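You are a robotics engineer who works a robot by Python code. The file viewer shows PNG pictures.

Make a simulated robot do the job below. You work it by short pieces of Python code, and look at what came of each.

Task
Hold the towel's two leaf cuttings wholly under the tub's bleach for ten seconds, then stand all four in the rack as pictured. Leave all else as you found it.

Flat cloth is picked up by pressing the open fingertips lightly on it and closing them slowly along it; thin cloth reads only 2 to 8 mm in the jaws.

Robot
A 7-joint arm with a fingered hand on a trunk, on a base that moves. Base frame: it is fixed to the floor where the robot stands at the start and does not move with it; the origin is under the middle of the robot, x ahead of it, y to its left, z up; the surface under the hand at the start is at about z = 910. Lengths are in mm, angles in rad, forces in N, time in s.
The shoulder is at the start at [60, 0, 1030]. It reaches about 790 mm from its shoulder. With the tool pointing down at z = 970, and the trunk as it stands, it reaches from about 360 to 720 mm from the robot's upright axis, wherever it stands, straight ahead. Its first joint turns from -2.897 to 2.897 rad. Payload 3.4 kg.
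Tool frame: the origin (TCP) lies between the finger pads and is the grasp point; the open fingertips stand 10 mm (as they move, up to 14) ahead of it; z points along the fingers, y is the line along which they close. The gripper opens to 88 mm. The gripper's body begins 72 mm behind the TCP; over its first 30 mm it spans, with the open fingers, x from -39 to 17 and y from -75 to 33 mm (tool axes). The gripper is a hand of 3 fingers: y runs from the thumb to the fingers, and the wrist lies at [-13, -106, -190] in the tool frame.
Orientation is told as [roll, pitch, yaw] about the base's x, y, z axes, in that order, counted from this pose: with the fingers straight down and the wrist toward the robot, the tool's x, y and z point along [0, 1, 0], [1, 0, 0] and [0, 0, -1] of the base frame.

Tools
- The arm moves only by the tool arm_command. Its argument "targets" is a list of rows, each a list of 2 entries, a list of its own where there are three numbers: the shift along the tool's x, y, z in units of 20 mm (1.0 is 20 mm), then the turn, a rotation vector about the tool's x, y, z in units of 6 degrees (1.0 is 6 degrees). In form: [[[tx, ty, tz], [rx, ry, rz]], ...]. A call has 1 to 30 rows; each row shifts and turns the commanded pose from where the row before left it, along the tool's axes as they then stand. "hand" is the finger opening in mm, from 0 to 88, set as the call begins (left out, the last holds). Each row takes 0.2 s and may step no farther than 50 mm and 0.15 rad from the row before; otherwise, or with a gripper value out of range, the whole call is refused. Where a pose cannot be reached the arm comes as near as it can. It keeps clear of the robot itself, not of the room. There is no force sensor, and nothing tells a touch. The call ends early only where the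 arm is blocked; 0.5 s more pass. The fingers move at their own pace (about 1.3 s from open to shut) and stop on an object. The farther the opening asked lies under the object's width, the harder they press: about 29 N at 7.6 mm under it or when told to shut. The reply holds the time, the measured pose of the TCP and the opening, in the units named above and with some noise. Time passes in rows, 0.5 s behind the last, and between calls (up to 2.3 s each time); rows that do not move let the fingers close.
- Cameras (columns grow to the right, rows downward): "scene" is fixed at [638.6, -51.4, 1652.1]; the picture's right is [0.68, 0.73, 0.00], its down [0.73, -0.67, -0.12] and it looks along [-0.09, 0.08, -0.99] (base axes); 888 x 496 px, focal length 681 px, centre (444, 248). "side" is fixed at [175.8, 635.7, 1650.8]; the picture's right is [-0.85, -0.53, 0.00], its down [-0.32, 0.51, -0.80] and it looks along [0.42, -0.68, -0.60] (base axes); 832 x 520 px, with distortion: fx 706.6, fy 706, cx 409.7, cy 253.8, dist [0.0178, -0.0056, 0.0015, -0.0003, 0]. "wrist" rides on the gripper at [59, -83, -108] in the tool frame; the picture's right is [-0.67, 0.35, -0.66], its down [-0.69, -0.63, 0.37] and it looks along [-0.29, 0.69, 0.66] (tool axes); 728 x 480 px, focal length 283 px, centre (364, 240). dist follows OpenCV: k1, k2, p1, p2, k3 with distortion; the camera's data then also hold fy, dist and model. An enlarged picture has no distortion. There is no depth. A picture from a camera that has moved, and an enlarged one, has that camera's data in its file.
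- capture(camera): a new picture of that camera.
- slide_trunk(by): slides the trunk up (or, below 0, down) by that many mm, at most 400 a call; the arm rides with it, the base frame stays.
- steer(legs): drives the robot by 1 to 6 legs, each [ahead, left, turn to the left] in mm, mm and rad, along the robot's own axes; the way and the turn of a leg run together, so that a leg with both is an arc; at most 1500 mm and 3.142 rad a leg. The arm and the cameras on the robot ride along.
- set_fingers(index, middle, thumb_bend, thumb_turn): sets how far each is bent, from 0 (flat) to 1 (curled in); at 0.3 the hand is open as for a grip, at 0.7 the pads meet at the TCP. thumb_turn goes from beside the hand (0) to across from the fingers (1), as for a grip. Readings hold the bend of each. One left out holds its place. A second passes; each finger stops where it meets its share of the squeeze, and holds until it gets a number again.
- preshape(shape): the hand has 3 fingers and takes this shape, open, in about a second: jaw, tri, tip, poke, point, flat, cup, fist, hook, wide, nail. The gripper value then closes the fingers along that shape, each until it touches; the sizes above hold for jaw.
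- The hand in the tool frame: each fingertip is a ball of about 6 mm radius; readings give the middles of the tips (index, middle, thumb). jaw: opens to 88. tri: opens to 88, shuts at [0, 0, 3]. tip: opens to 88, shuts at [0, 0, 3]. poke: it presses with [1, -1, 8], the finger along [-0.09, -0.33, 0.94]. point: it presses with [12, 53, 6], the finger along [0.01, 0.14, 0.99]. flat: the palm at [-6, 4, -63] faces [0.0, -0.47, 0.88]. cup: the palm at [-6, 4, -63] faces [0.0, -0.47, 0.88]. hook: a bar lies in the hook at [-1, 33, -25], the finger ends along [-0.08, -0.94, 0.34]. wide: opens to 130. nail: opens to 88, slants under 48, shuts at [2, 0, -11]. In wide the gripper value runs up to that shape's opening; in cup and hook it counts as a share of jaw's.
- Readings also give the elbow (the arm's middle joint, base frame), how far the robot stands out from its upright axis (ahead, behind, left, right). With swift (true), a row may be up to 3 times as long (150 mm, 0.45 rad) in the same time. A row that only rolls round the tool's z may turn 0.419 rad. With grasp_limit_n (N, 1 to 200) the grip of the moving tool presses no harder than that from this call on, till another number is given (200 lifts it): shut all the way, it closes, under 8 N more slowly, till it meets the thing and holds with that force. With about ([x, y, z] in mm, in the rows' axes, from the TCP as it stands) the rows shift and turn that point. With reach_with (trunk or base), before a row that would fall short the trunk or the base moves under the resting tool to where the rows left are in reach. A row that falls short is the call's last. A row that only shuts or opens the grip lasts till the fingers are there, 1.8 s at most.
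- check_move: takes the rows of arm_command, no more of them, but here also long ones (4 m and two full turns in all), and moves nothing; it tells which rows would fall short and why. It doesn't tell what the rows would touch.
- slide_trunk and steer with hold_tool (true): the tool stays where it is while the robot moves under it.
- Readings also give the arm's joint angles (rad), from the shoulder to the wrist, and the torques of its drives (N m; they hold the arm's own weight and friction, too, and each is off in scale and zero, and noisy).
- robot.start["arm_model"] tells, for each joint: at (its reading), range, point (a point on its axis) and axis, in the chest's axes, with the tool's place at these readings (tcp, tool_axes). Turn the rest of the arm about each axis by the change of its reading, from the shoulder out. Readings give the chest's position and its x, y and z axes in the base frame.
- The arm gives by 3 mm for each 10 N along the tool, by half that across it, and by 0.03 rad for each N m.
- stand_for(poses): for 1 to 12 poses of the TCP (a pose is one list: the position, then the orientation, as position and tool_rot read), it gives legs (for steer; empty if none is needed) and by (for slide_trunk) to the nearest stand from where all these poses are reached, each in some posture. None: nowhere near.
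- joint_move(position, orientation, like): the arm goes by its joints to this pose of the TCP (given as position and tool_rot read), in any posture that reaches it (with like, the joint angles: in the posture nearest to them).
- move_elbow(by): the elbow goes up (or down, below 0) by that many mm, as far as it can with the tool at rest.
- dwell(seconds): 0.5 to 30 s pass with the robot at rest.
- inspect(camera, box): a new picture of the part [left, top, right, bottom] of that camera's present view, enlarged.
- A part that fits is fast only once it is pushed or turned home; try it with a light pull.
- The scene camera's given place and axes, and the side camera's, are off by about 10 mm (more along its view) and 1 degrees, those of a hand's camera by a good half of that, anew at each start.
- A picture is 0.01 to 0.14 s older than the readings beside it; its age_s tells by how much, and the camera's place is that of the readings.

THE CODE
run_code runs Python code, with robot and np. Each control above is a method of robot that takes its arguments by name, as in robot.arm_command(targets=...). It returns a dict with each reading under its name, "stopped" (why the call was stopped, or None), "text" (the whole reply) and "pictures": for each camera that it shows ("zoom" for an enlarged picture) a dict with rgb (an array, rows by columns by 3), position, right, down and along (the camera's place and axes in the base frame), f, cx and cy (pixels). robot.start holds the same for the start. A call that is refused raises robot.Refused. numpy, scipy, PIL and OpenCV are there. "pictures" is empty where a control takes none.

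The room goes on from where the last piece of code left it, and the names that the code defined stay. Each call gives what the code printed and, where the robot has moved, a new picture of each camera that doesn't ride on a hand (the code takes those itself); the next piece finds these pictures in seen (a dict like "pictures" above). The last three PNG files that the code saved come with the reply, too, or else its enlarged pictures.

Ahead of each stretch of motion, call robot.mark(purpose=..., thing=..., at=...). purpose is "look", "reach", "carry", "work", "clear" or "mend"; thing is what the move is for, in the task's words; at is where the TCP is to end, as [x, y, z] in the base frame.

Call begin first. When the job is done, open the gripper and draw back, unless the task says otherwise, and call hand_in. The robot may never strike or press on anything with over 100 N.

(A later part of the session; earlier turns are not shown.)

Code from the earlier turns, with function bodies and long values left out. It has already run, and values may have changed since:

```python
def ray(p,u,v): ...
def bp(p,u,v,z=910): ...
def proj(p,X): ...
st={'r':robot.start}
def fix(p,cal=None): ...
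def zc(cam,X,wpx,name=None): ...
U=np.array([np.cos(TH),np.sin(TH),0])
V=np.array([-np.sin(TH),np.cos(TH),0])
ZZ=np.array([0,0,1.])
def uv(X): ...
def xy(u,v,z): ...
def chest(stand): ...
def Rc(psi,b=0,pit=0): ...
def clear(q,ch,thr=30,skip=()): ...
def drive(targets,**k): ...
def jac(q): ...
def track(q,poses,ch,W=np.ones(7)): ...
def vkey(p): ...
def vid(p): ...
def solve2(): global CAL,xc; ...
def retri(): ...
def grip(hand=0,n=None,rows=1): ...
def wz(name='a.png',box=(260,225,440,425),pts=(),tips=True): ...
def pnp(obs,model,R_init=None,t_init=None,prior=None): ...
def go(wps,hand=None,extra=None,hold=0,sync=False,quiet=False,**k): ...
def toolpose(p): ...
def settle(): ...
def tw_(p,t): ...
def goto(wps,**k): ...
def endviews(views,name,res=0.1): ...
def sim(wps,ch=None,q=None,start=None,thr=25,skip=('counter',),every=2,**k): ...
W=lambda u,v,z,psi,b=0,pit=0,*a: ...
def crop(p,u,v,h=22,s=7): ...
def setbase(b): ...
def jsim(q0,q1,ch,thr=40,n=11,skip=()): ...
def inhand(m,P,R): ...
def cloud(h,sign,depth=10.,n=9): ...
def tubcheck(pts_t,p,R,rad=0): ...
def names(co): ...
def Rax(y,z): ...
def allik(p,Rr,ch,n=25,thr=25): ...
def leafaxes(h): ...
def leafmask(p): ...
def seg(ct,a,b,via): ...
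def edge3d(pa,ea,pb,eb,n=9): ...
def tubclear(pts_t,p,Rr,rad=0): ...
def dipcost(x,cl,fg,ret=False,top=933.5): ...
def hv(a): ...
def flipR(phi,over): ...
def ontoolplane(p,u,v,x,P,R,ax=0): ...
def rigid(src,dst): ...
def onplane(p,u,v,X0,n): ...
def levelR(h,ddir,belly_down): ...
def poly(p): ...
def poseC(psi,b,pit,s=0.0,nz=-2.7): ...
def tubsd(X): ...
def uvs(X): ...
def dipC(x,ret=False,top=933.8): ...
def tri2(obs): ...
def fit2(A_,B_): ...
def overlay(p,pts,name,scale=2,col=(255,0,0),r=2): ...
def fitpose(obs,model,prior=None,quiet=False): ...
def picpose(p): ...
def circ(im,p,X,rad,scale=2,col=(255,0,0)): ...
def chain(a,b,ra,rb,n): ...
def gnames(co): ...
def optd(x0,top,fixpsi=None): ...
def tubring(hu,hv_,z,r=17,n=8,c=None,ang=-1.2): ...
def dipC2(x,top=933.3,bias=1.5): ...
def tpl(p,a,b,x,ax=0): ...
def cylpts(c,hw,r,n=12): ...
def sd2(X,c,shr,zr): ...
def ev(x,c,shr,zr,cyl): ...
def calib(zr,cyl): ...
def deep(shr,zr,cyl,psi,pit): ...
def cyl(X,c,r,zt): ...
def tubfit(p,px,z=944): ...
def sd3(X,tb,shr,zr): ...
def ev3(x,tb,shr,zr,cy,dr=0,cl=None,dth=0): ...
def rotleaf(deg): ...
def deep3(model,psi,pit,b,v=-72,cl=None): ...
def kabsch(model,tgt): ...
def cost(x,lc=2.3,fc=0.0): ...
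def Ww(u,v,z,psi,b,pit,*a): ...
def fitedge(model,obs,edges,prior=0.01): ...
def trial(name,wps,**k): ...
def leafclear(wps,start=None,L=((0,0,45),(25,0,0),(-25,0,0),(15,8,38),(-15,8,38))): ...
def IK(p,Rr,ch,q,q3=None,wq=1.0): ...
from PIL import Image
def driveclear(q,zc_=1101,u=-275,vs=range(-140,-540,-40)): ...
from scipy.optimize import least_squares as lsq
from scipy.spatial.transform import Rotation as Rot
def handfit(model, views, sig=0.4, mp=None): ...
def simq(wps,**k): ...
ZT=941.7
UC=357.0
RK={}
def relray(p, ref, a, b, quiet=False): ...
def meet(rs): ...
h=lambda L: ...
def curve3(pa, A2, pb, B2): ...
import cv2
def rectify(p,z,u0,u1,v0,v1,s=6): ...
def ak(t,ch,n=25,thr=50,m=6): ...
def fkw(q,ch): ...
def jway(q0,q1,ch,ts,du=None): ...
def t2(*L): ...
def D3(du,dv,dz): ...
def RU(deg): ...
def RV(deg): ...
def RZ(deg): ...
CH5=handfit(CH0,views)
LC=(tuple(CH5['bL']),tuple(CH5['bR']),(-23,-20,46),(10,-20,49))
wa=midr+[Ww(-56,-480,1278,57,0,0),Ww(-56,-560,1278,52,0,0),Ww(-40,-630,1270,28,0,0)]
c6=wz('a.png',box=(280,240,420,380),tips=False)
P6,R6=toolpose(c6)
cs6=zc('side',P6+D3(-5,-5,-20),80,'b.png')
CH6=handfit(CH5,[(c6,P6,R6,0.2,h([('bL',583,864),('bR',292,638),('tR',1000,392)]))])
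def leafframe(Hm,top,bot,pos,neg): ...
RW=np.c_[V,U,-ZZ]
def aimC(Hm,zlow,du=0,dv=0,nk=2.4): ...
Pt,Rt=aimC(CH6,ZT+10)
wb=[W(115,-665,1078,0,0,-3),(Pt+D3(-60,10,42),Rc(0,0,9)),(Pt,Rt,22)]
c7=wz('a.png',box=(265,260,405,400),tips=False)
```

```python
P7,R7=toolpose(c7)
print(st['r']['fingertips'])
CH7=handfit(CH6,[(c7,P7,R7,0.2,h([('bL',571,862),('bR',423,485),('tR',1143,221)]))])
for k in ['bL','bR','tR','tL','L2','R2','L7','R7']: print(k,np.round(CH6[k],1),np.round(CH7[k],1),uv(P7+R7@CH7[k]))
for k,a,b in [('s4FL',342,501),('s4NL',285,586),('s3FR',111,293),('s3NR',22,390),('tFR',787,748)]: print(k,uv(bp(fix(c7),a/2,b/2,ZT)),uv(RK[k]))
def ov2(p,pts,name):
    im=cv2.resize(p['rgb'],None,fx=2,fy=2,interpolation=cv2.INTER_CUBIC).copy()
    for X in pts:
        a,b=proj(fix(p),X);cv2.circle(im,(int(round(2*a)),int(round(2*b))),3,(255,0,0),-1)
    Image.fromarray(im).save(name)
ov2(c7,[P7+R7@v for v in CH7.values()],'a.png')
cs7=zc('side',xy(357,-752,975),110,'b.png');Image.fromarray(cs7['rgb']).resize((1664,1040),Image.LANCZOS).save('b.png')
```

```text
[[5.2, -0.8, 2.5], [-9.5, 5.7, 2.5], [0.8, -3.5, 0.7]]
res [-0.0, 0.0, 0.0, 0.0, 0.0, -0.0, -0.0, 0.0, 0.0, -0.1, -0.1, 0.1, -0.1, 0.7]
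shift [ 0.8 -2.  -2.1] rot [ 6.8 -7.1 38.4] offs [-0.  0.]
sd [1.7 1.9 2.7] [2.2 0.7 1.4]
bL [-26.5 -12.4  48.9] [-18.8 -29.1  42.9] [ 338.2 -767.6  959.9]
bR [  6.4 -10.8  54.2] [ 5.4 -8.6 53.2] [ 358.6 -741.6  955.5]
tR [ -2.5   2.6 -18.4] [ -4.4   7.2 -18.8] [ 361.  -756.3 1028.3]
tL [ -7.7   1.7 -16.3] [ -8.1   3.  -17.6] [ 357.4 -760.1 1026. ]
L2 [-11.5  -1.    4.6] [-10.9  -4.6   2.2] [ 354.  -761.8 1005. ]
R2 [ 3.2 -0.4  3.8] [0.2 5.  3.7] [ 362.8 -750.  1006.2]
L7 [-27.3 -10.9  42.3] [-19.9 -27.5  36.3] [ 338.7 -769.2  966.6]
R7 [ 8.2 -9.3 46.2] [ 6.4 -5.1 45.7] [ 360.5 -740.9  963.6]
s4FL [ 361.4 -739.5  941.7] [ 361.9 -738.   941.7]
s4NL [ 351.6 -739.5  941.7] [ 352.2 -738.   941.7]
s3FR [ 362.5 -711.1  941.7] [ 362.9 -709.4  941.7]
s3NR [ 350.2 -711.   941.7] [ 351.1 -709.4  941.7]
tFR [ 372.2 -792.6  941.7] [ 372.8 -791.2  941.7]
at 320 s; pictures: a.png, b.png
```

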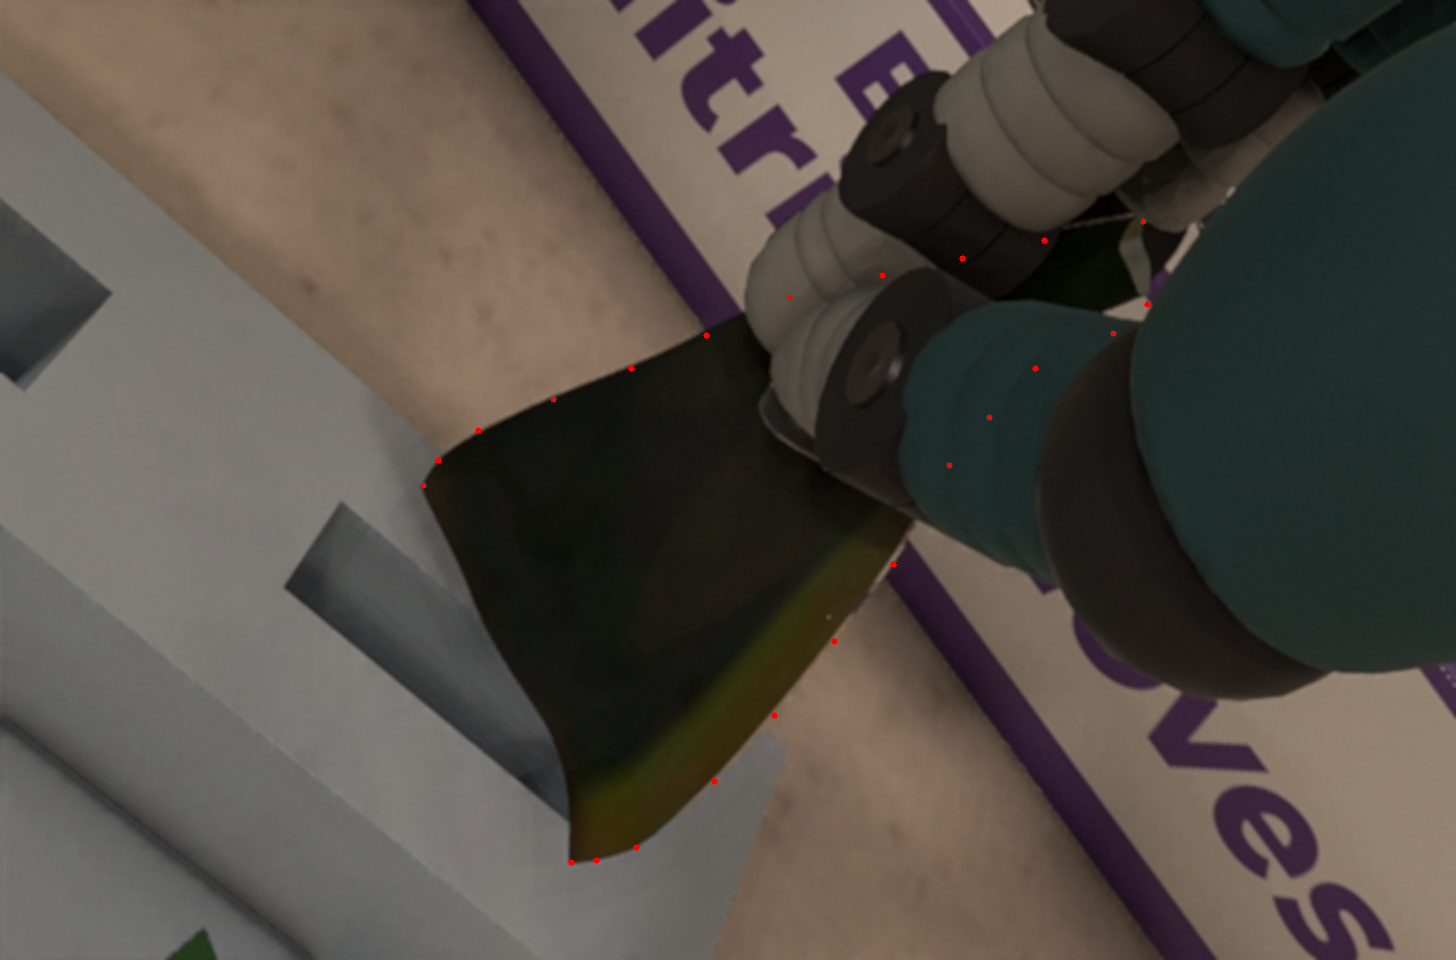

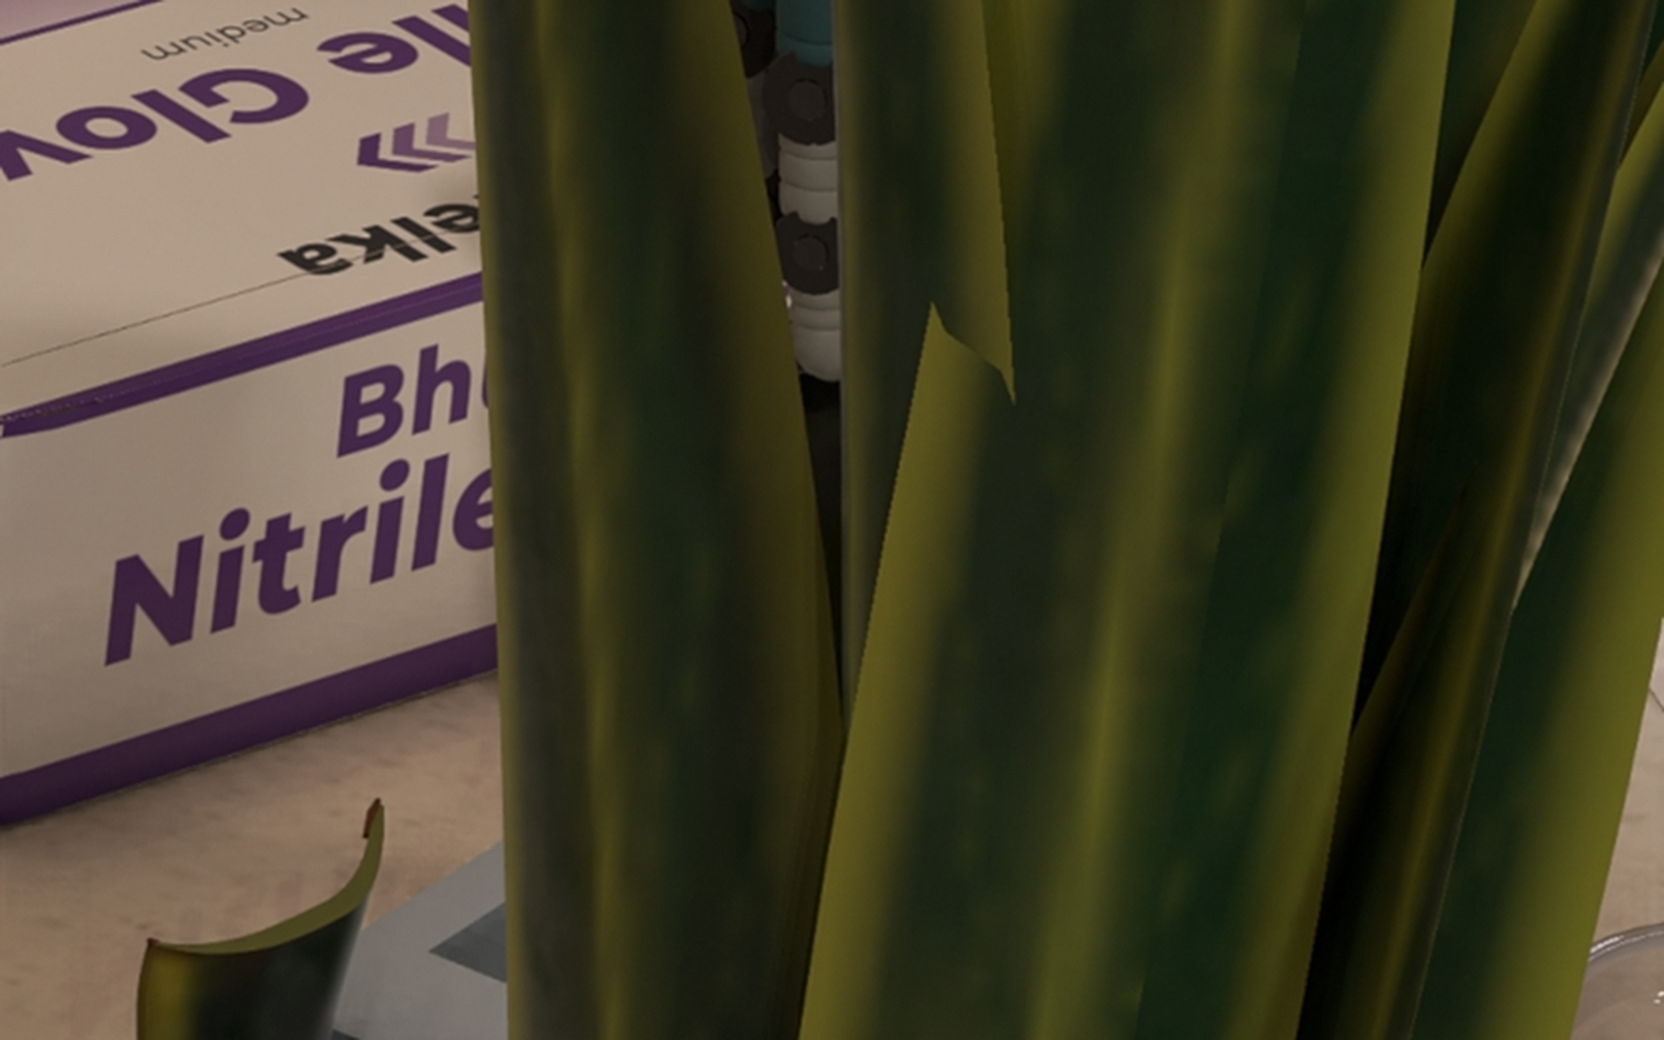

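```python
def handfit2(model,pic,obs,edges,pinch,sig=0.25,prior=None):
    P,Rr=toolpose(pic);keys=list(model);c=np.mean([model[k] for k in keys],0)
    def rr(a,b):
        o,d=ray(fix(pic),a/2,b/2);o=Rr.T@(o-P);d=Rr.T@d;return o,d/np.linalg.norm(d)
    ro=[(k,*rr(a,b)) for k,a,b in obs];re=[(ks,*rr(a,b)) for ks,a,b in edges]
    def tf(x,X): return c+x[:3]+Rot.from_rotvec(x[3:6]).apply(X-c)
    def fun(x):
        m={k:tf(x,model[k]) for k in keys};res=[]
        for k,o,d in ro: res+=list(np.cross(m[k]-o,d)/sig)
        for ks,o,d in re:
            best=None
            for k1_,k2_ in zip(ks[:-1],ks[1:]):
                A1=m[k1_]-o;A2=m[k2_]-o;A1=A1-(A1@d)*d;A2=A2-(A2@d)*d;e=A2-A1;t=np.clip(-(A1@e)/(e@e),0,1);pp=A1+t*e
                v=np.linalg.norm(pp)*np.sign(np.cross(e,A1)@d)
                if best is None or abs(v)<abs(best): best=v
            res.append(best/0.5)
        if pinch is not None:
            X,ks,s=pinch;n=np.cross(m[ks[1]]-m[ks[0]],m[ks[2]]-m[ks[0]]);n/=np.linalg.norm(n);res.append(((X-m[ks[0]])@n)/s)
        return np.array(res+list(x[:3]/10)+list(x[3:]/0.5))
    s=lsq(fun,np.zeros(6));cov=np.linalg.inv(s.jac.T@s.jac)
    print('res',np.round(s.fun,1).tolist(),'\nshift',np.round(s.x[:3],1),'rot',np.round(np.degrees(s.x[3:]),1),'sd',np.round(np.sqrt(np.diag(cov))[:3],1),np.round(np.degrees(np.sqrt(np.diag(cov))[3:]),1))
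    return {k:tf(s.x,model[k]) for k in keys}
LE=['tL']+['L%d'%i for i in range(9)]+['bL'];RE=['tR']+['R%d'%i for i in range(9)]+['bR']
ft=np.array(st['r']['fingertips'])
CH7b=handfit2(CH7,c7,[('bL',571,862),('bR',423,485),('tR',1143,221)],[(RE,744,314),(RE,600,378),(RE,500,420),(LE,912,521),(LE,800,680),(LE,700,790)],((ft[1]+ft[2])/2,['L2','R2','R3'],1.0))
for k in ['bL','bR','tR','L2','R2']: print(k,np.round(CH7[k],1),np.round(CH7b[k],1))
Pt,Rt=aimC(CH7b,ZT+7,du=-0.6,dv=-1.5);print(uv(Pt),np.round(np.degrees(Rot.from_matrix(RW.T@Rt).as_rotvec()),1))
Pe,Re=aimC(CH7b,918,du=-0.6,dv=-1.5)
sim([(Pt,Rt,15),(Pe,Re,10)],thr=50,every=2,skip=())
```

```text
res [-0.0, -0.1, 0.0, 0.1, -0.2, 0.1, -0.0, -0.2, 0.2, -0.4, -0.2, -0.0, -0.5, -0.2, -0.2, 0.0, 0.0, -0.0, -0.0, -0.0, -0.0, 0.0] 
shift [ 0.2 -0.1 -0.2] rot [-0.1 -0.1  0.1] sd [0.4 0.5 0.7] [0.6 0.5 0.8]
bL [-18.8 -29.1  42.9] [-18.7 -29.2  42.8]
bR [ 5.4 -8.6 53.2] [ 5.4 -8.6 53.1]
tR [ -4.4   7.2 -18.8] [ -4.2   7.  -19. ]
L2 [-10.9  -4.6   2.2] [-10.7  -4.7   2. ]
R2 [0.2 5.  3.7] [0.4 4.9 3.6]
[ 350.9 -751.2 1001.5] [-18.6   7.9 -42.6]
0 [0.39, 0.85, -0.32, 1.11, 1.18, 0.83, -1.31] e0 [ -19. -605. 1248.] [ 218. -793. 1170.] {'gloves': (44, 'hand10')}
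2 [0.5, 0.96, -0.25, 0.93, 1.19, 1.04, -1.49] e0 [ -16. -631. 1222.] [ 220. -826. 1160.] {'gloves': (45, 'hand10')}
4 [0.59, 1.18, -0.2, 0.58, 1.18, 1.28, -1.55] e0 [ -10. -659. 1170.] [ 231. -857. 1150.] {'gloves': (47, 'hand10')}
6 [0.75, 1.95, -0.2, 0.03, 1.15, 1.64, -1.07] e271 [ -53. -673.  974.] [ 169. -873.  881.] {'soil': (14, 'fore'), 'counter': (-60, 'fore'), 'cab': (-107, 'hand10'), 'plat': (22, 'upper')}
8 [0.8, 2.06, -0.18, 0.03, 1.17, 1.78, -0.76] e302 [ -72. -670.  949.] [ 129. -873.  823.] {'soil': (38, 'hand6'), 'counter': (-53, 'fore'), 'cab': (-140, 'hand10'), 'handles': (9, 'fore'), 'plat': (-9, 'upper')}
9 [0.79, 2.06, -0.17, 0.03, 1.18, 1.79, -0.74] e296 [ -70. -668.  949.] [ 134. -868.  823.] {'soil': (34, 'hand6'), 'counter': (-53, 'fore'), 'cab': (-138, 'hand10'), 'handles': (10, 'fore'), 'plat': (-8, 'upper')}
rows 10 maxerr 315.8 max dq [0.1 0.4 0.  0.5 0.  0.2 0.2] worst {'gloves': (37, 'hand10', 5), 'soil': (14, 'fore', 6), 'counter': (-60, 'fore', 6), 'rack': (16, 'hand10', 5), 'cab': (-148, 'hand10', 7), 'plat': (-9, 'upper', 7), 'handles': (9, 'fore', 7)} end [0.79, 2.06, -0.17, 0.03, 1.18, 1.79, -0.74]
at 320 s; pictures: none, as the robot has not moved
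```

```python
ch2=chest((-270,-610,1102));setbase((-270,-610,1102))
q_now=np.array(st['r']['joint angles'])
qq=q_now.copy()
for v_ in np.linspace(-510,-610,6): qq=IK(P7,R7,chest((-276.7+(v_+510)*-0.067,v_,1102)),qq)
print(np.round(qq,2).tolist(),clear(qq,ch2,thr=60)[0])
sim([(Pt,Rt,15),(Pe,Re,10)],ch=ch2,q=qq,thr=50,every=2,skip=())
setbase((-276.7,-510.4,1102))
```

```text
[0.17, 0.62, -0.29, 1.49, 1.2, 0.56, -1.29] {'gloves': (44, 'hand10')}
0 [0.21, 0.63, -0.27, 1.48, 1.22, 0.61, -1.37] e0 [ -35. -657. 1293.] [ 218. -793. 1170.] {'gloves': (44, 'hand10')}
2 [0.33, 0.7, -0.2, 1.39, 1.26, 0.81, -1.6] e0 [ -28. -679. 1280.] [ 220. -826. 1160.] {'gloves': (45, 'hand10')}
4 [0.41, 0.81, -0.16, 1.23, 1.24, 1.03, -1.75] e0 [ -17. -700. 1257.] [ 231. -857. 1150.] {'gloves': (47, 'hand10')}
6 [0.45, 0.9, -0.13, 1.11, 1.21, 1.16, -1.83] e0 [  -8. -713. 1236.] [ 241. -873. 1137.] {'gloves': (42, 'hand10')}
8 [0.46, 0.94, -0.13, 1.11, 1.23, 1.14, -1.86] e0 [  -5. -716. 1229.] [ 241. -873. 1118.] {'gloves': (27, 'hand10'), 'rack': (48, 'hand8')}
9 [0.46, 0.94, -0.12, 1.11, 1.23, 1.14, -1.87] e0 [  -4. -716. 1227.] [ 241. -873. 1114.] {'gloves': (24, 'hand10'), 'rack': (44, 'hand8')}
rows 10 maxerr 0.0 max dq [0.1 0.1 0.  0.1 0.  0.1 0.1] worst {'gloves': (24, 'hand10', 9), 'rack': (44, 'hand8', 9)} end [0.46, 0.94, -0.12, 1.11, 1.23, 1.14, -1.87]
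at 320 s; pictures: none, as the robot has not moved
```

```python
print([uv(bp(fix(c7),a/2,b/2,910)) for a,b in [(468,0),(1165,960)]])
robot.mark(purpose='mend',thing='pointed leaf cutting',at=[float(x) for x in P7])
r=drive([(-272,-610,0)],hold_tool=True)
c8=wz('a.png',box=(265,260,405,400),tips=False)
P8,R8=toolpose(c8);print(uv(P8),st['r']['fingertips'])
```

```text
[array([ 452.2, -721.9,  910. ]), array([ 408.1, -875.9,  910. ])]
[[5.007, -99.743, 0.005]]
t 322.6 pos [606.5, -637.2, 1008.9] rot [0.068, -0.196, -0.116] gap 0.0 stopped None 
 q [0.185, 0.618, -0.278, 1.485, 1.18, 0.559, -1.286] elbow [236.7, -469.8, 1293.8] base [16.4, -388.6, -0.181] trunk [-574.0, 16.0]
base uv [-268.2 -609.6    0. ] dh -0.0012 [663.0, 269.0, 267.0, 273.0]
[ 356.7 -748.  1007.3] [[5.2, -0.8, 2.5], [-9.5, 5.7, 2.5], [0.8, -3.5, 0.7]]
at 323 s; pictures: scene, side, a.png
```

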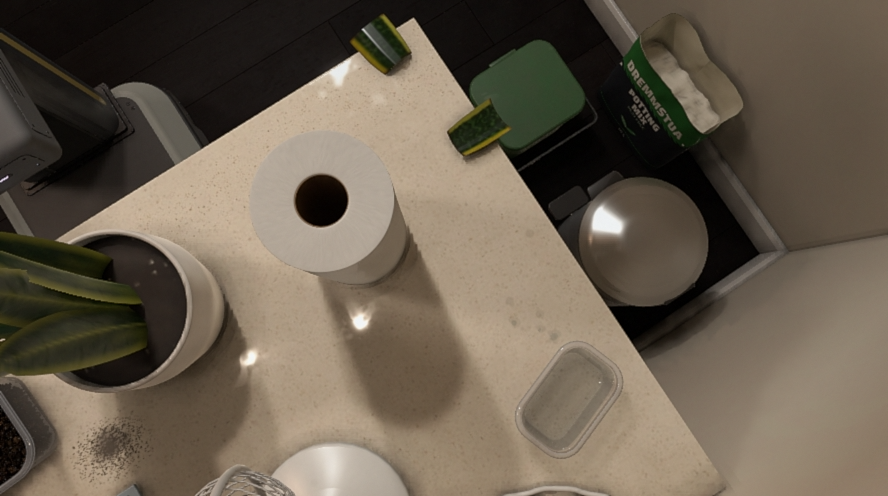

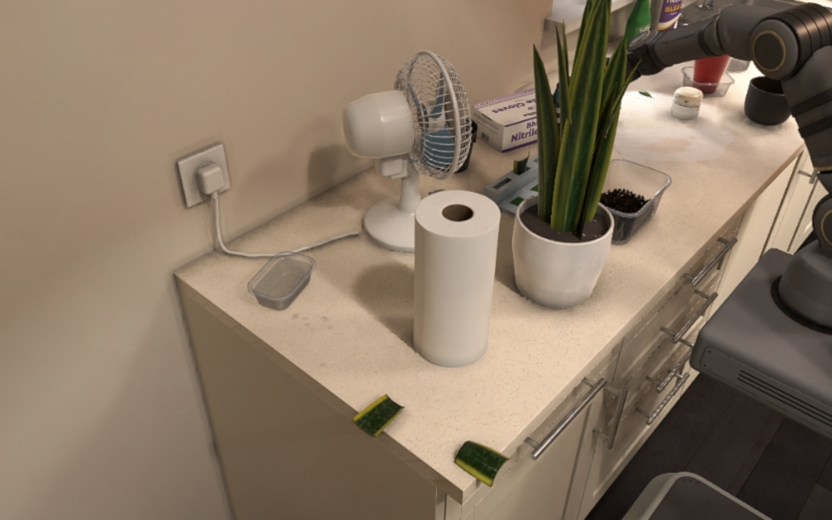

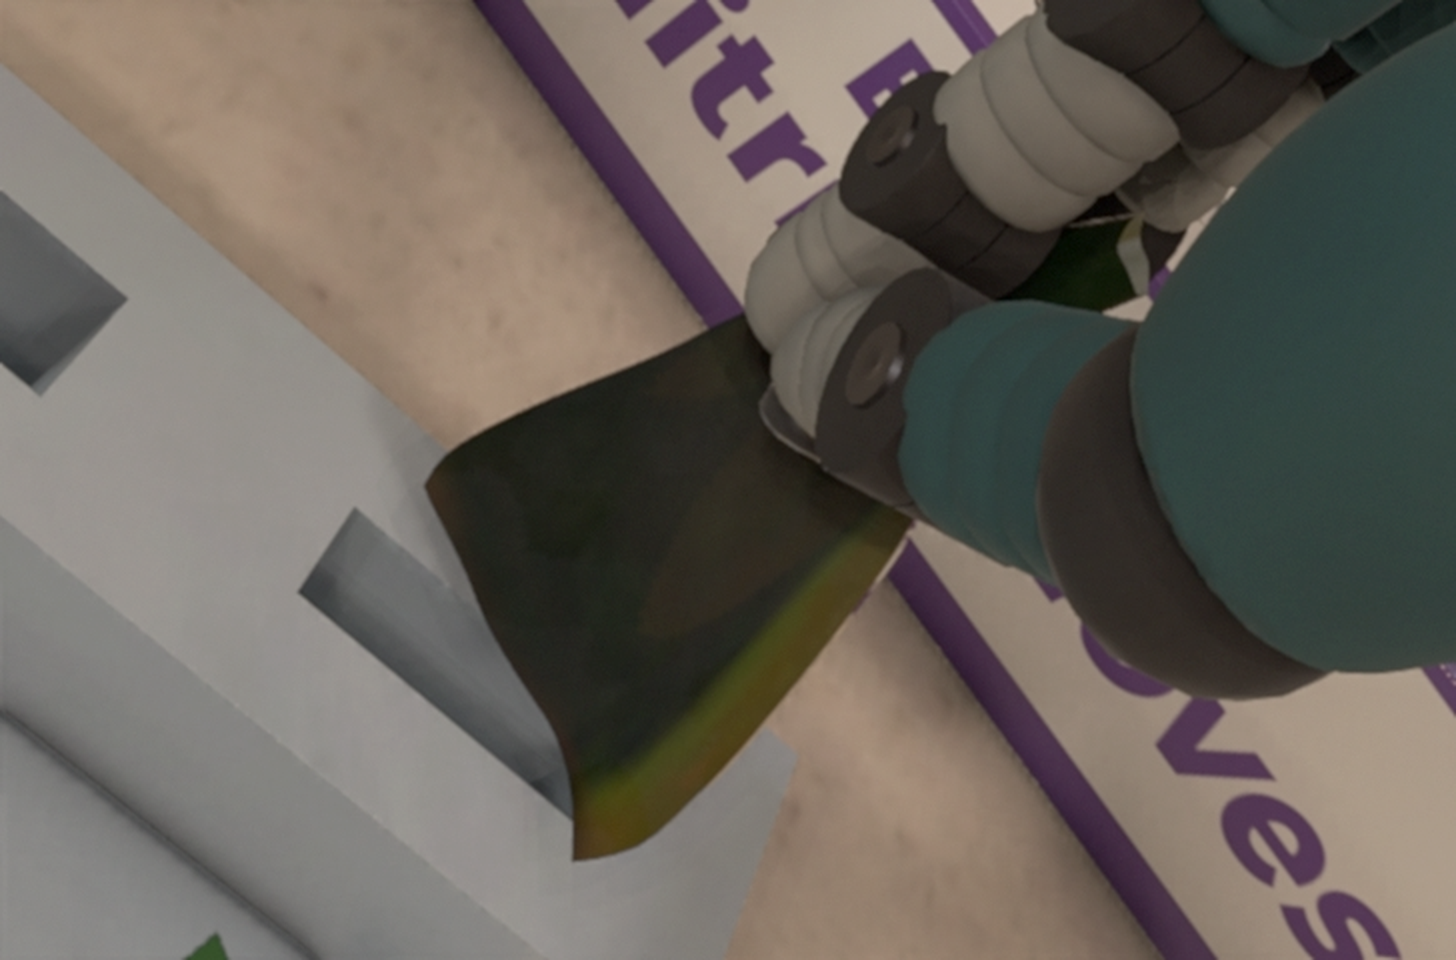

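```python
setbase((-268.2,-609.6,1102))
ft=np.array(st['r']['fingertips'])
CH8=handfit2(CH7b,c8,[('bL',574,861),('bR',425,485),('tR',1142,219)],[(RE,744,314),(RE,600,378),(RE,500,420),(LE,913,522),(LE,802,680),(LE,702,790)],((ft[1]+ft[2])/2,['L2','R2','R3'],1.0))
def rackoff(p,ref):
    d=np.array([bp(fix(p),a/2,b/2,ZT)-RK[k] for k,a,b in ref]);m=d.mean(0)
    print('rack seen at offset u,v',np.round([m@U,m@V],2),'spread',np.round([(d@U).std(),(d@V).std()],2));return m
off=rackoff(c8,[('s4FL',355,507),('s4NL',298,592),('s3FR',127,298),('s3NR',39,396),('tFR',797,754)])
def aimC2(Hm,z,vR,tilt,off,nk=2.4):
    b,F=leafframe(Hm,['tL','tR'],['bL','bR'],['bR','R7'],['bL','L7'])
    Rt=RU(-tilt)@RW@F.T
    return xy(UC-nk,vR,z)+off-Rt@Hm['bR'],Rt
Pt,Rt=aimC2(CH8,ZT+5,-740.3,5,off)
for k in ['bL','bR','R7','L7','tR']: print(k,uv(Pt+Rt@CH8[k]-off))
sim([(Pt,Rt,12)],thr=50,every=2,skip=())
robot.mark(purpose='carry',thing='pointed leaf cutting',at=[float(x) for x in Pt])
r=goto([(Pt,Rt,12)])
c9=wz('a.png',box=(265,260,405,400),tips=False)
c9b=wz('b.png',box=(100,130,430,440),tips=False)
```

```text
res [-0.0, -0.1, 0.0, 0.1, -0.2, 0.1, 0.0, -0.2, 0.2, -0.3, -0.3, -0.1, -0.3, -0.1, -0.1, 0.0, -0.0, 0.0, -0.0, -0.0, -0.0, -0.0] 
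shift [-0.   0.1 -0.1] rot [-0.1 -0.2 -0.2] sd [0.4 0.5 0.7] [0.6 0.5 0.8]
rack seen at offset u,v [-1.8  0.3] spread [0.2 0.4]
bL [ 354.4 -773.2  952.2]
bR [ 354.6 -740.3  946.7]
R7 [ 354.4 -738.4  954.8]
L7 [ 354.7 -773.9  959. ]
tR [ 354.5 -748.  1020.7]
0 [0.21, 0.62, -0.26, 1.48, 1.19, 0.6, -1.35] e0 [ -37. -654. 1292.] [ 218. -789. 1171.] {'gloves': (44, 'hand10')}
2 [0.31, 0.68, -0.2, 1.4, 1.22, 0.77, -1.58] e0 [ -31. -672. 1281.] [ 221. -815. 1164.] {'gloves': (44, 'hand10')}
4 [0.38, 0.76, -0.16, 1.28, 1.19, 0.96, -1.74] e0 [ -22. -689. 1265.] [ 230. -840. 1157.] {'gloves': (45, 'hand10')}
6 [0.42, 0.84, -0.14, 1.16, 1.15, 1.1, -1.82] e0 [ -14. -700. 1249.] [ 240. -856. 1153.] {'gloves': (46, 'hand10')}
rows 7 maxerr 0.0 max dq [0.1 0.1 0.  0.1 0.  0.1 0.1] worst {'gloves': (44, 'hand10', 0)} end [0.42, 0.84, -0.14, 1.16, 1.15, 1.1, -1.82]
t 324.7 stopped None gap 0.0 q [0.431, 0.841, -0.124, 1.154, 1.141, 1.089, -1.822] 
 uv [ 351.5 -745.7 1000.8] err [1.9 0.8 0.5] rot err [-0.3 -0.2  0.1] elbow [ -14. -703. 1252.] 
 tips [[348.0, -742.1, 997.9], [362.6, -748.4, 1000.5], [348.8, -747.3, 999.1]] tq [-0.06, -12.87, -0.22, -4.98, 0.49, 0.09, 0.06]
at 325 s; pictures: scene, side, a.png, b.png
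```

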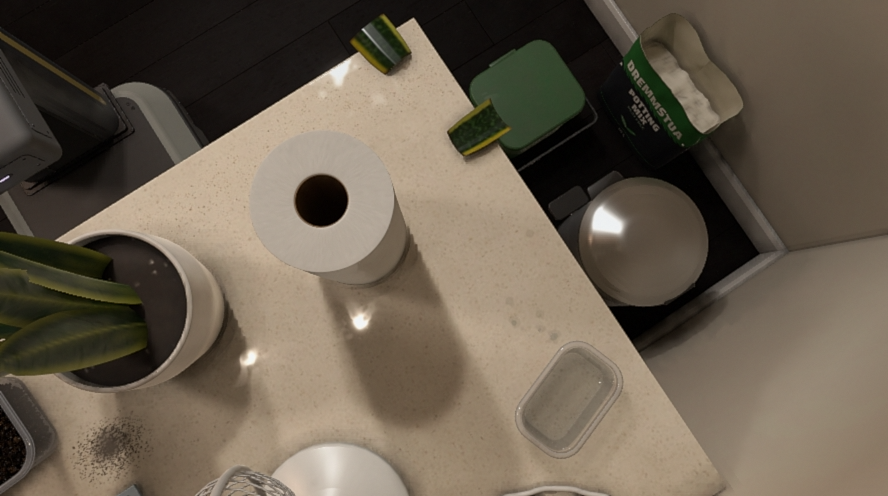

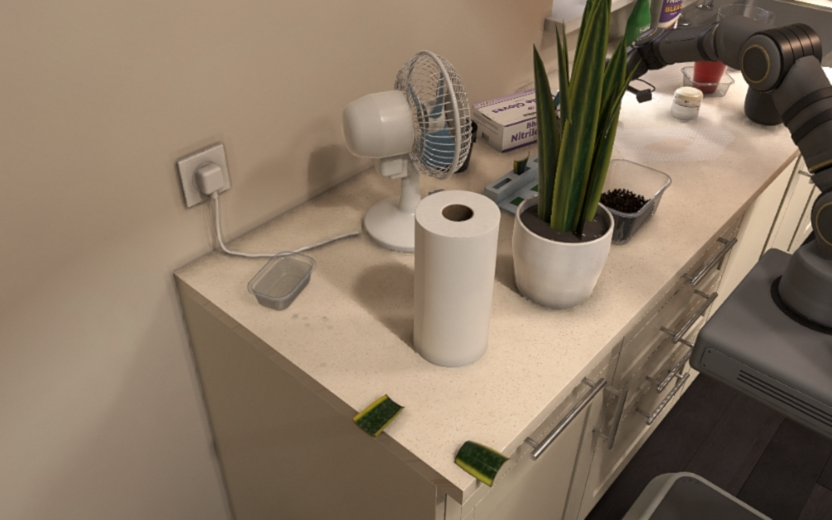

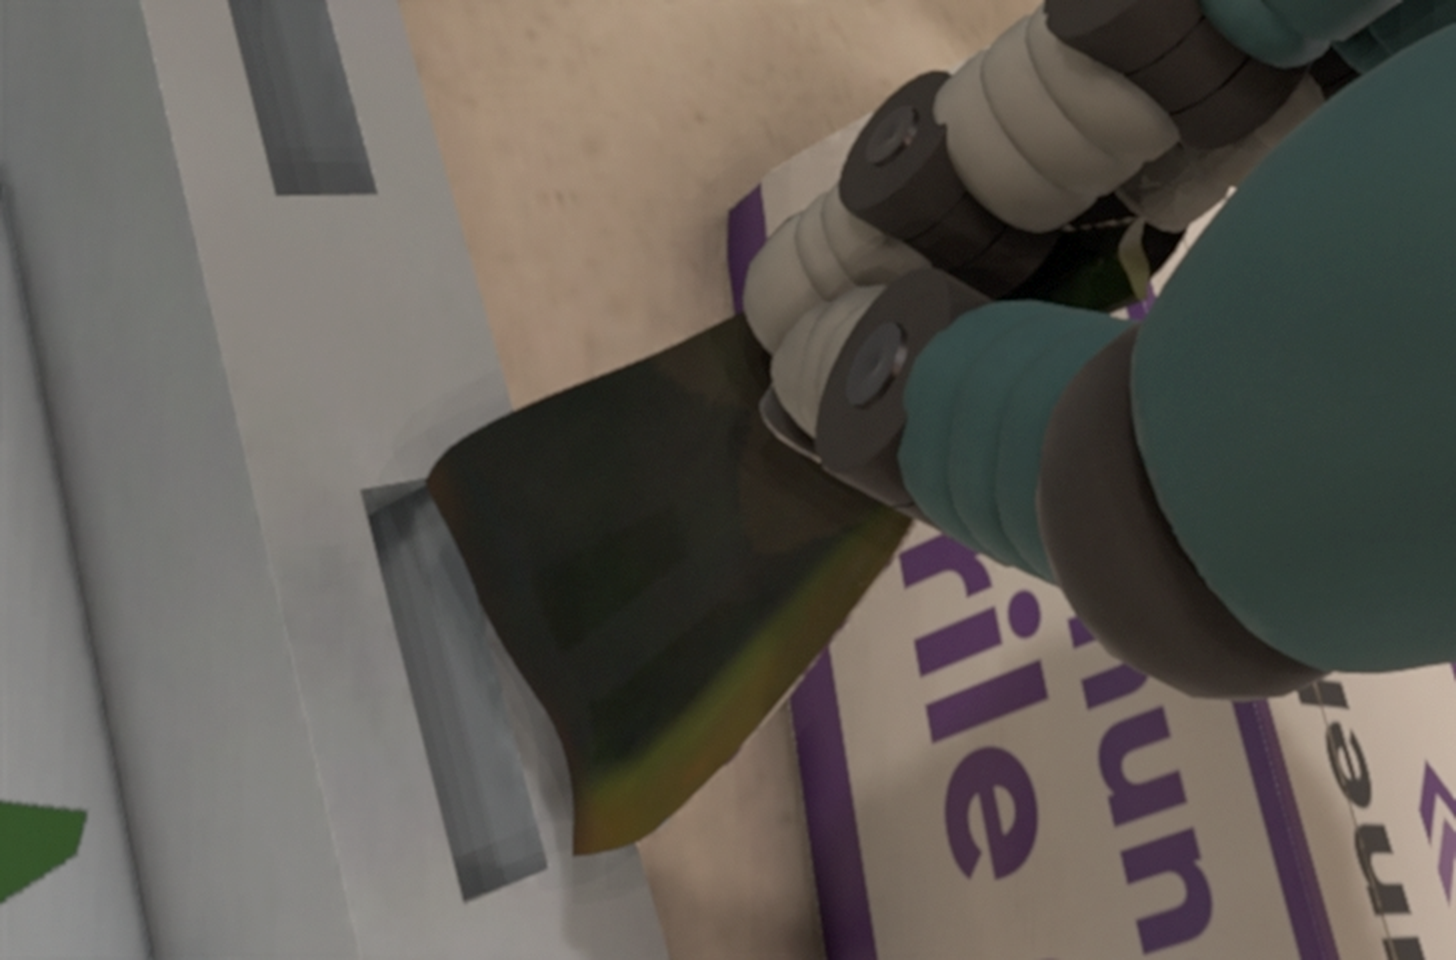

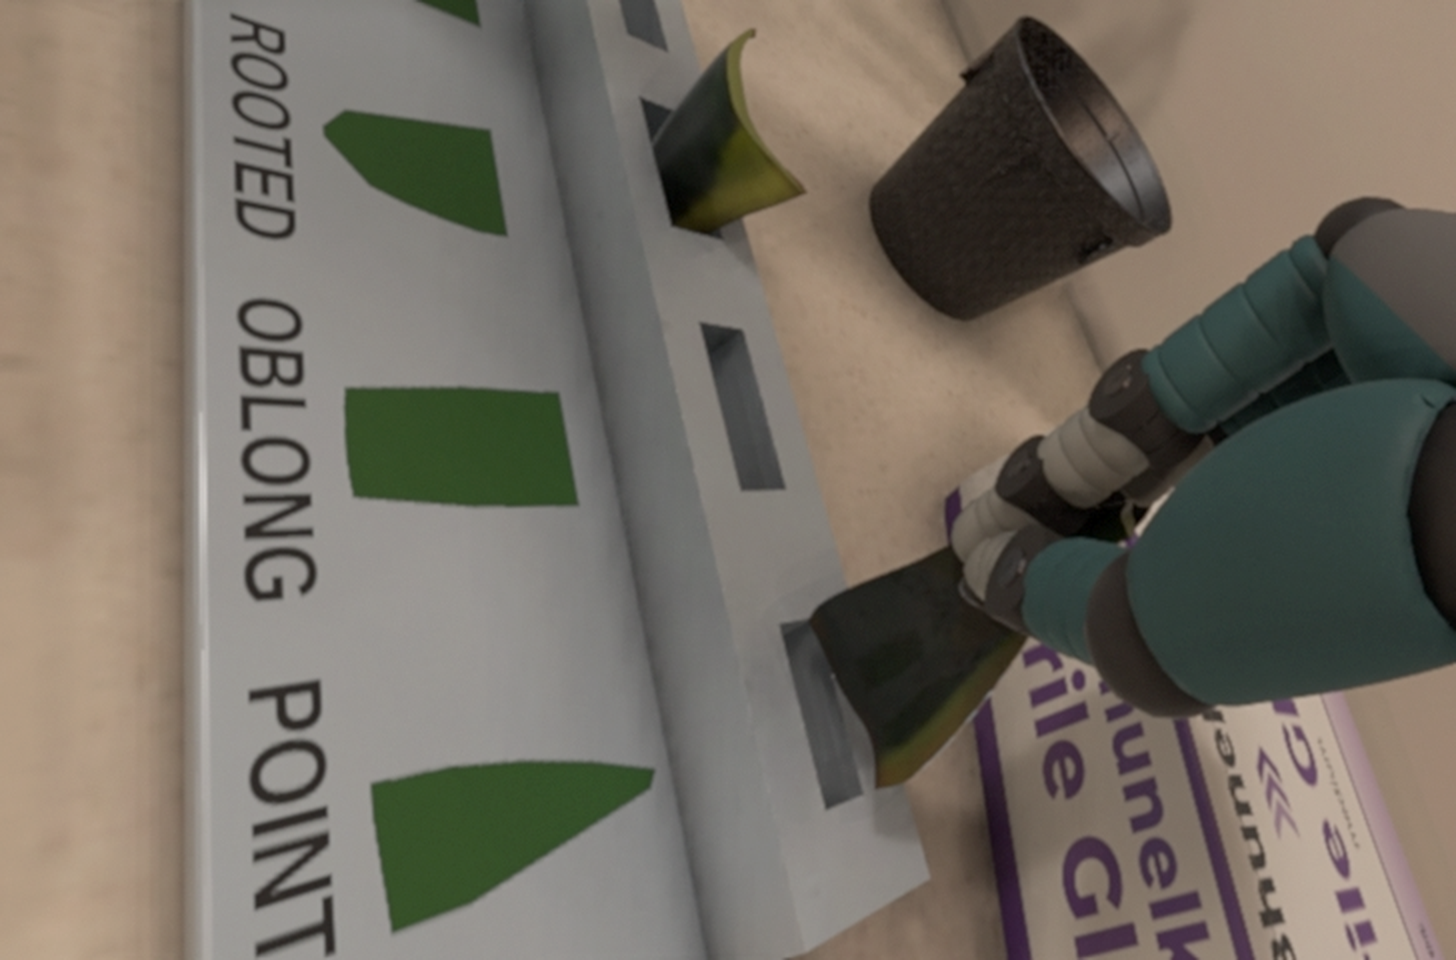

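```python
def rackfit(items,sz=1.0):
    # rigid offset of the rack as seen (world frame of these readings): returns function seen->model and model->seen
    rs=[]
    for p,ref in items:
        for k,a,b in ref:
            o,d=ray(fix(p),a/2,b/2);rs.append((RK[k],o,d/np.linalg.norm(d)))
    c=np.mean([r_[0] for r_ in rs],0)
    def fun(x):
        Rm=Rot.from_rotvec(x[3:])
        return np.concatenate([np.cross(c+x[:3]+Rm.apply(X-c)-o,d)/0.2 for X,o,d in rs]+[x[:3]/np.array([5,5,sz*2]),x[3:]/0.008])
    s=lsq(fun,np.zeros(6));x=s.x;Rm=Rot.from_rotvec(x[3:]).as_matrix()
    print('rack off',np.round([x[:3]@U,x[:3]@V,x[2]],2),'rot',np.round(np.degrees([x[3:]@U,x[3:]@V,x[5]]),2),'rms',round(float(np.sqrt(np.mean(s.fun[:-6]**2))*0.2),2))
    return (lambda X:c+Rm.T@(X-c-x[:3])),(lambda X:c+x[:3]+Rm@(X-c)),Rm
P9,R9=toolpose(c9)
CH9=handfit2(CH8,c9,[('bL',574,856),('bR',427,482),('tR',1143,219)],[(RE,744,312),(RE,600,376),(RE,500,417),(LE,912,521),(LE,802,680),(LE,702,785)],((ft[1]+ft[2])/2,['L2','R2','R3'],1.0))
s2m,m2s,Rm=rackfit([(c9,[('s4NL',361,490),('s4NR',464,903),('s4FR',547,868),('s3NR',276,194),('s3FR',377,193)]),(c9b,[('s3NL',701,323),('s3FL',743,330),('tFR',929,877),('tNR',803,951),('s2NL',641,98),('s2NR',673,223)])])
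for k in ['bL','bR','R8','R7','L8','L7','L6','R6','tR','tL']: print(k,uv(s2m(P9+R9@CH9[k])))
print([uv(RK[k]) for k in ('s4NL','s4FR')])
```

```text
res [-0.1, 0.1, -0.1, 0.3, -0.4, 0.3, -0.0, -0.2, 0.2, -0.4, -0.2, -0.1, -0.4, 0.2, -0.3, 0.2, -0.0, 0.0, 0.0, -0.0, 0.0, 0.0] 
shift [-0.   0.2  0.1] rot [-0.2  0.1  0.1] sd [0.4 0.5 0.7] [0.5 0.5 0.8]
rack off [ 1.   0.4 -0.3] rot [ 0.  -0.3 -0.2] rms 0.18
bL [ 354.2 -772.5  953.1]
bR [ 354.3 -739.6  947.6]
R8 [ 354.  -738.3  950.4]
R7 [ 354.1 -737.6  955.7]
L8 [ 354.  -773.   955.9]
L7 [ 354.4 -773.2  959.9]
L6 [ 355.  -770.8  968.9]
R6 [ 354.2 -738.3  964.8]
tR [ 354.2 -747.2 1021.6]
tL [ 354.1 -752.5 1019.4]
[array([ 352.2, -738. ,  941.7]), array([ 361.9, -772.6,  941.7])]
at 325 s; pictures: none, as the robot has not moved
```

```python
def poseC(Hm,z,vR,tilt,uR=354.3):
    b,F=leafframe(Hm,['tL','tR'],['bL','bR'],['bR','R7'],['bL','L7'])
    Rt=Rm@RU(-tilt)@RW@F.T
    return m2s(xy(uR,vR,z))-Rt@Hm['bR'],Rt
w1=poseC(CH9,939.0,-739.6,5);w2_=poseC(CH9,938.0,-738.8,1.5);w3=poseC(CH9,933.5,-738.7,0)
for w in (w1,w2_,w3): print(uv(w[0]),[uv(s2m(w[0]+w[1]@CH9[k])) for k in ('bR','bL')])
robot.mark(purpose='work',thing='pointed leaf cutting',at=[float(x) for x in w3[0]])
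r=goto([(*w1,4),(*w2_,2),(*w3,2.5)])
c10=wz('a.png',box=(265,260,405,400),tips=False)
print(st['r']['fingertips'])
```

```text
[ 351.7 -745.7  992.2] [array([ 354.3, -739.6,  939. ]), array([ 354.1, -772.5,  944.5])]
[ 351.6 -748.2  990.7] [array([ 354.3, -738.8,  938. ]), array([ 354.1, -772. ,  941.4])]
[ 351.7 -749.5  985.9] [array([ 354.3, -738.7,  933.5]), array([ 354.1, -772. ,  936.1])]
t 326.3 stopped None gap 0.0 q [0.478, 0.916, -0.094, 1.098, 1.18, 1.14, -1.819] 
 uv [ 350.8 -749.7  987.9] err [-0.9 -0.2  1.9] rot err [-0.   0.3  0.1] elbow [ -11. -719. 1231.] 
 tips [[347.3, -745.8, 985.3], [361.8, -752.4, 987.3], [348.0, -751.2, 986.1]] tq [0.45, -13.1, 0.24, -4.88, 0.54, 0.26, 0.05]
[[5.2, -0.8, 2.5], [-9.5, 5.7, 2.5], [0.8, -3.5, 0.7]]
at 326 s; pictures: scene, side, a.png
```

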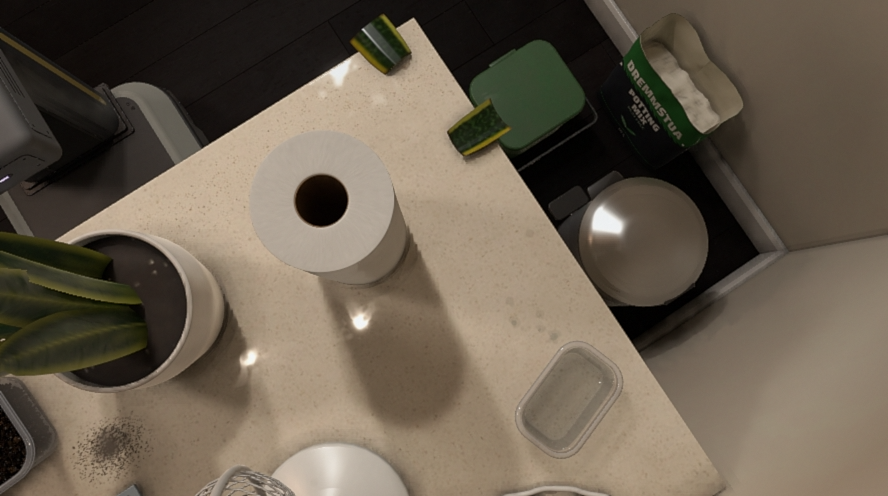

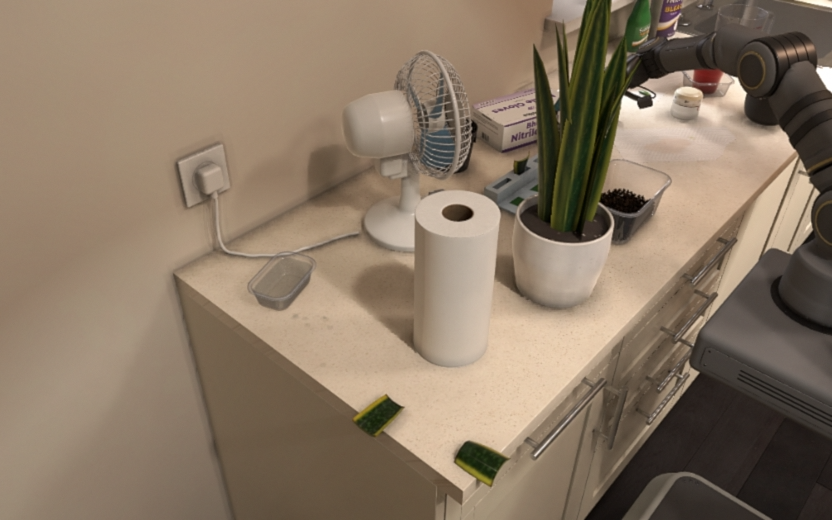

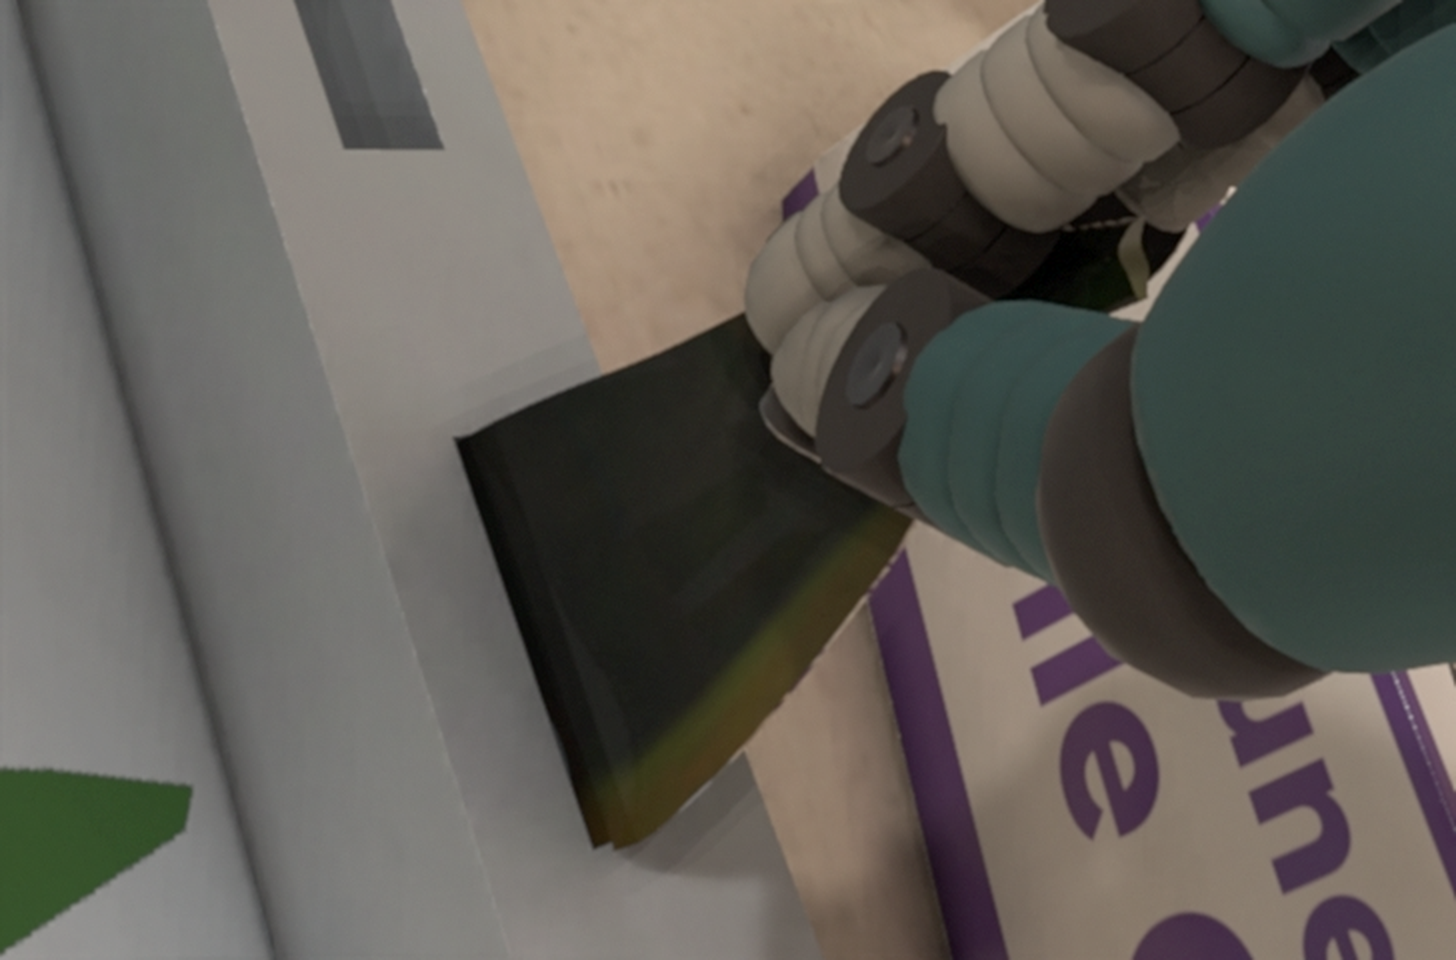

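```python
P10,R10=toolpose(c10)
s2m,m2s,Rm=rackfit([(c10,[('s4NL',454,438),('s4NR',594,849),('s3NR',344,148),('s3FR',445,149)])])
for k in ['bL','bR','R7','L7','tR']: print(k,uv(s2m(P10+R10@CH9[k])))
zR=s2m(P10+R10@CH9['bR'])[2]
Pc,Rcur=settle()
tg=Pc+D3(0.5,0.2,918.8-zR);print(uv(tg))
robot.mark(purpose='work',thing='pointed leaf cutting',at=[float(x) for x in tg])
r=goto([(tg,Rcur,4)])
c11=wz('a.png',box=(265,260,405,400),tips=False)
print(st['r']['fingertips'])
```

```text
rack off [-0.1  0.5  0.1] rot [-0.1 -0.1 -0.1] rms 0.1
bL [ 354.  -772.2  937.5]
bR [ 354.2 -739.   935. ]
R7 [ 354.1 -737.8  943.2]
L7 [ 354.3 -773.6  944.2]
tR [ 354.3 -753.1 1008. ]
[ 351.3 -749.5  971.7]
t 328.4 stopped None gap 0.0 q [0.483, 0.935, -0.082, 1.115, 1.19, 1.121, -1.855] 
 uv [ 349.  -749.7  971.8] err [-2.3 -0.3  0.1] rot err [-0.   0.   0.1] elbow [  -5. -719. 1226.] 
 tips [[345.5, -745.9, 969.2], [360.0, -752.4, 971.2], [346.2, -751.2, 970.0]] tq [0.04, -13.74, 0.21, -4.33, 0.52, 0.11, -0.03]
[[5.2, -0.8, 2.5], [-9.5, 5.7, 2.5], [0.8, -3.5, 0.7]]
at 328 s; pictures: scene, side, a.png
```

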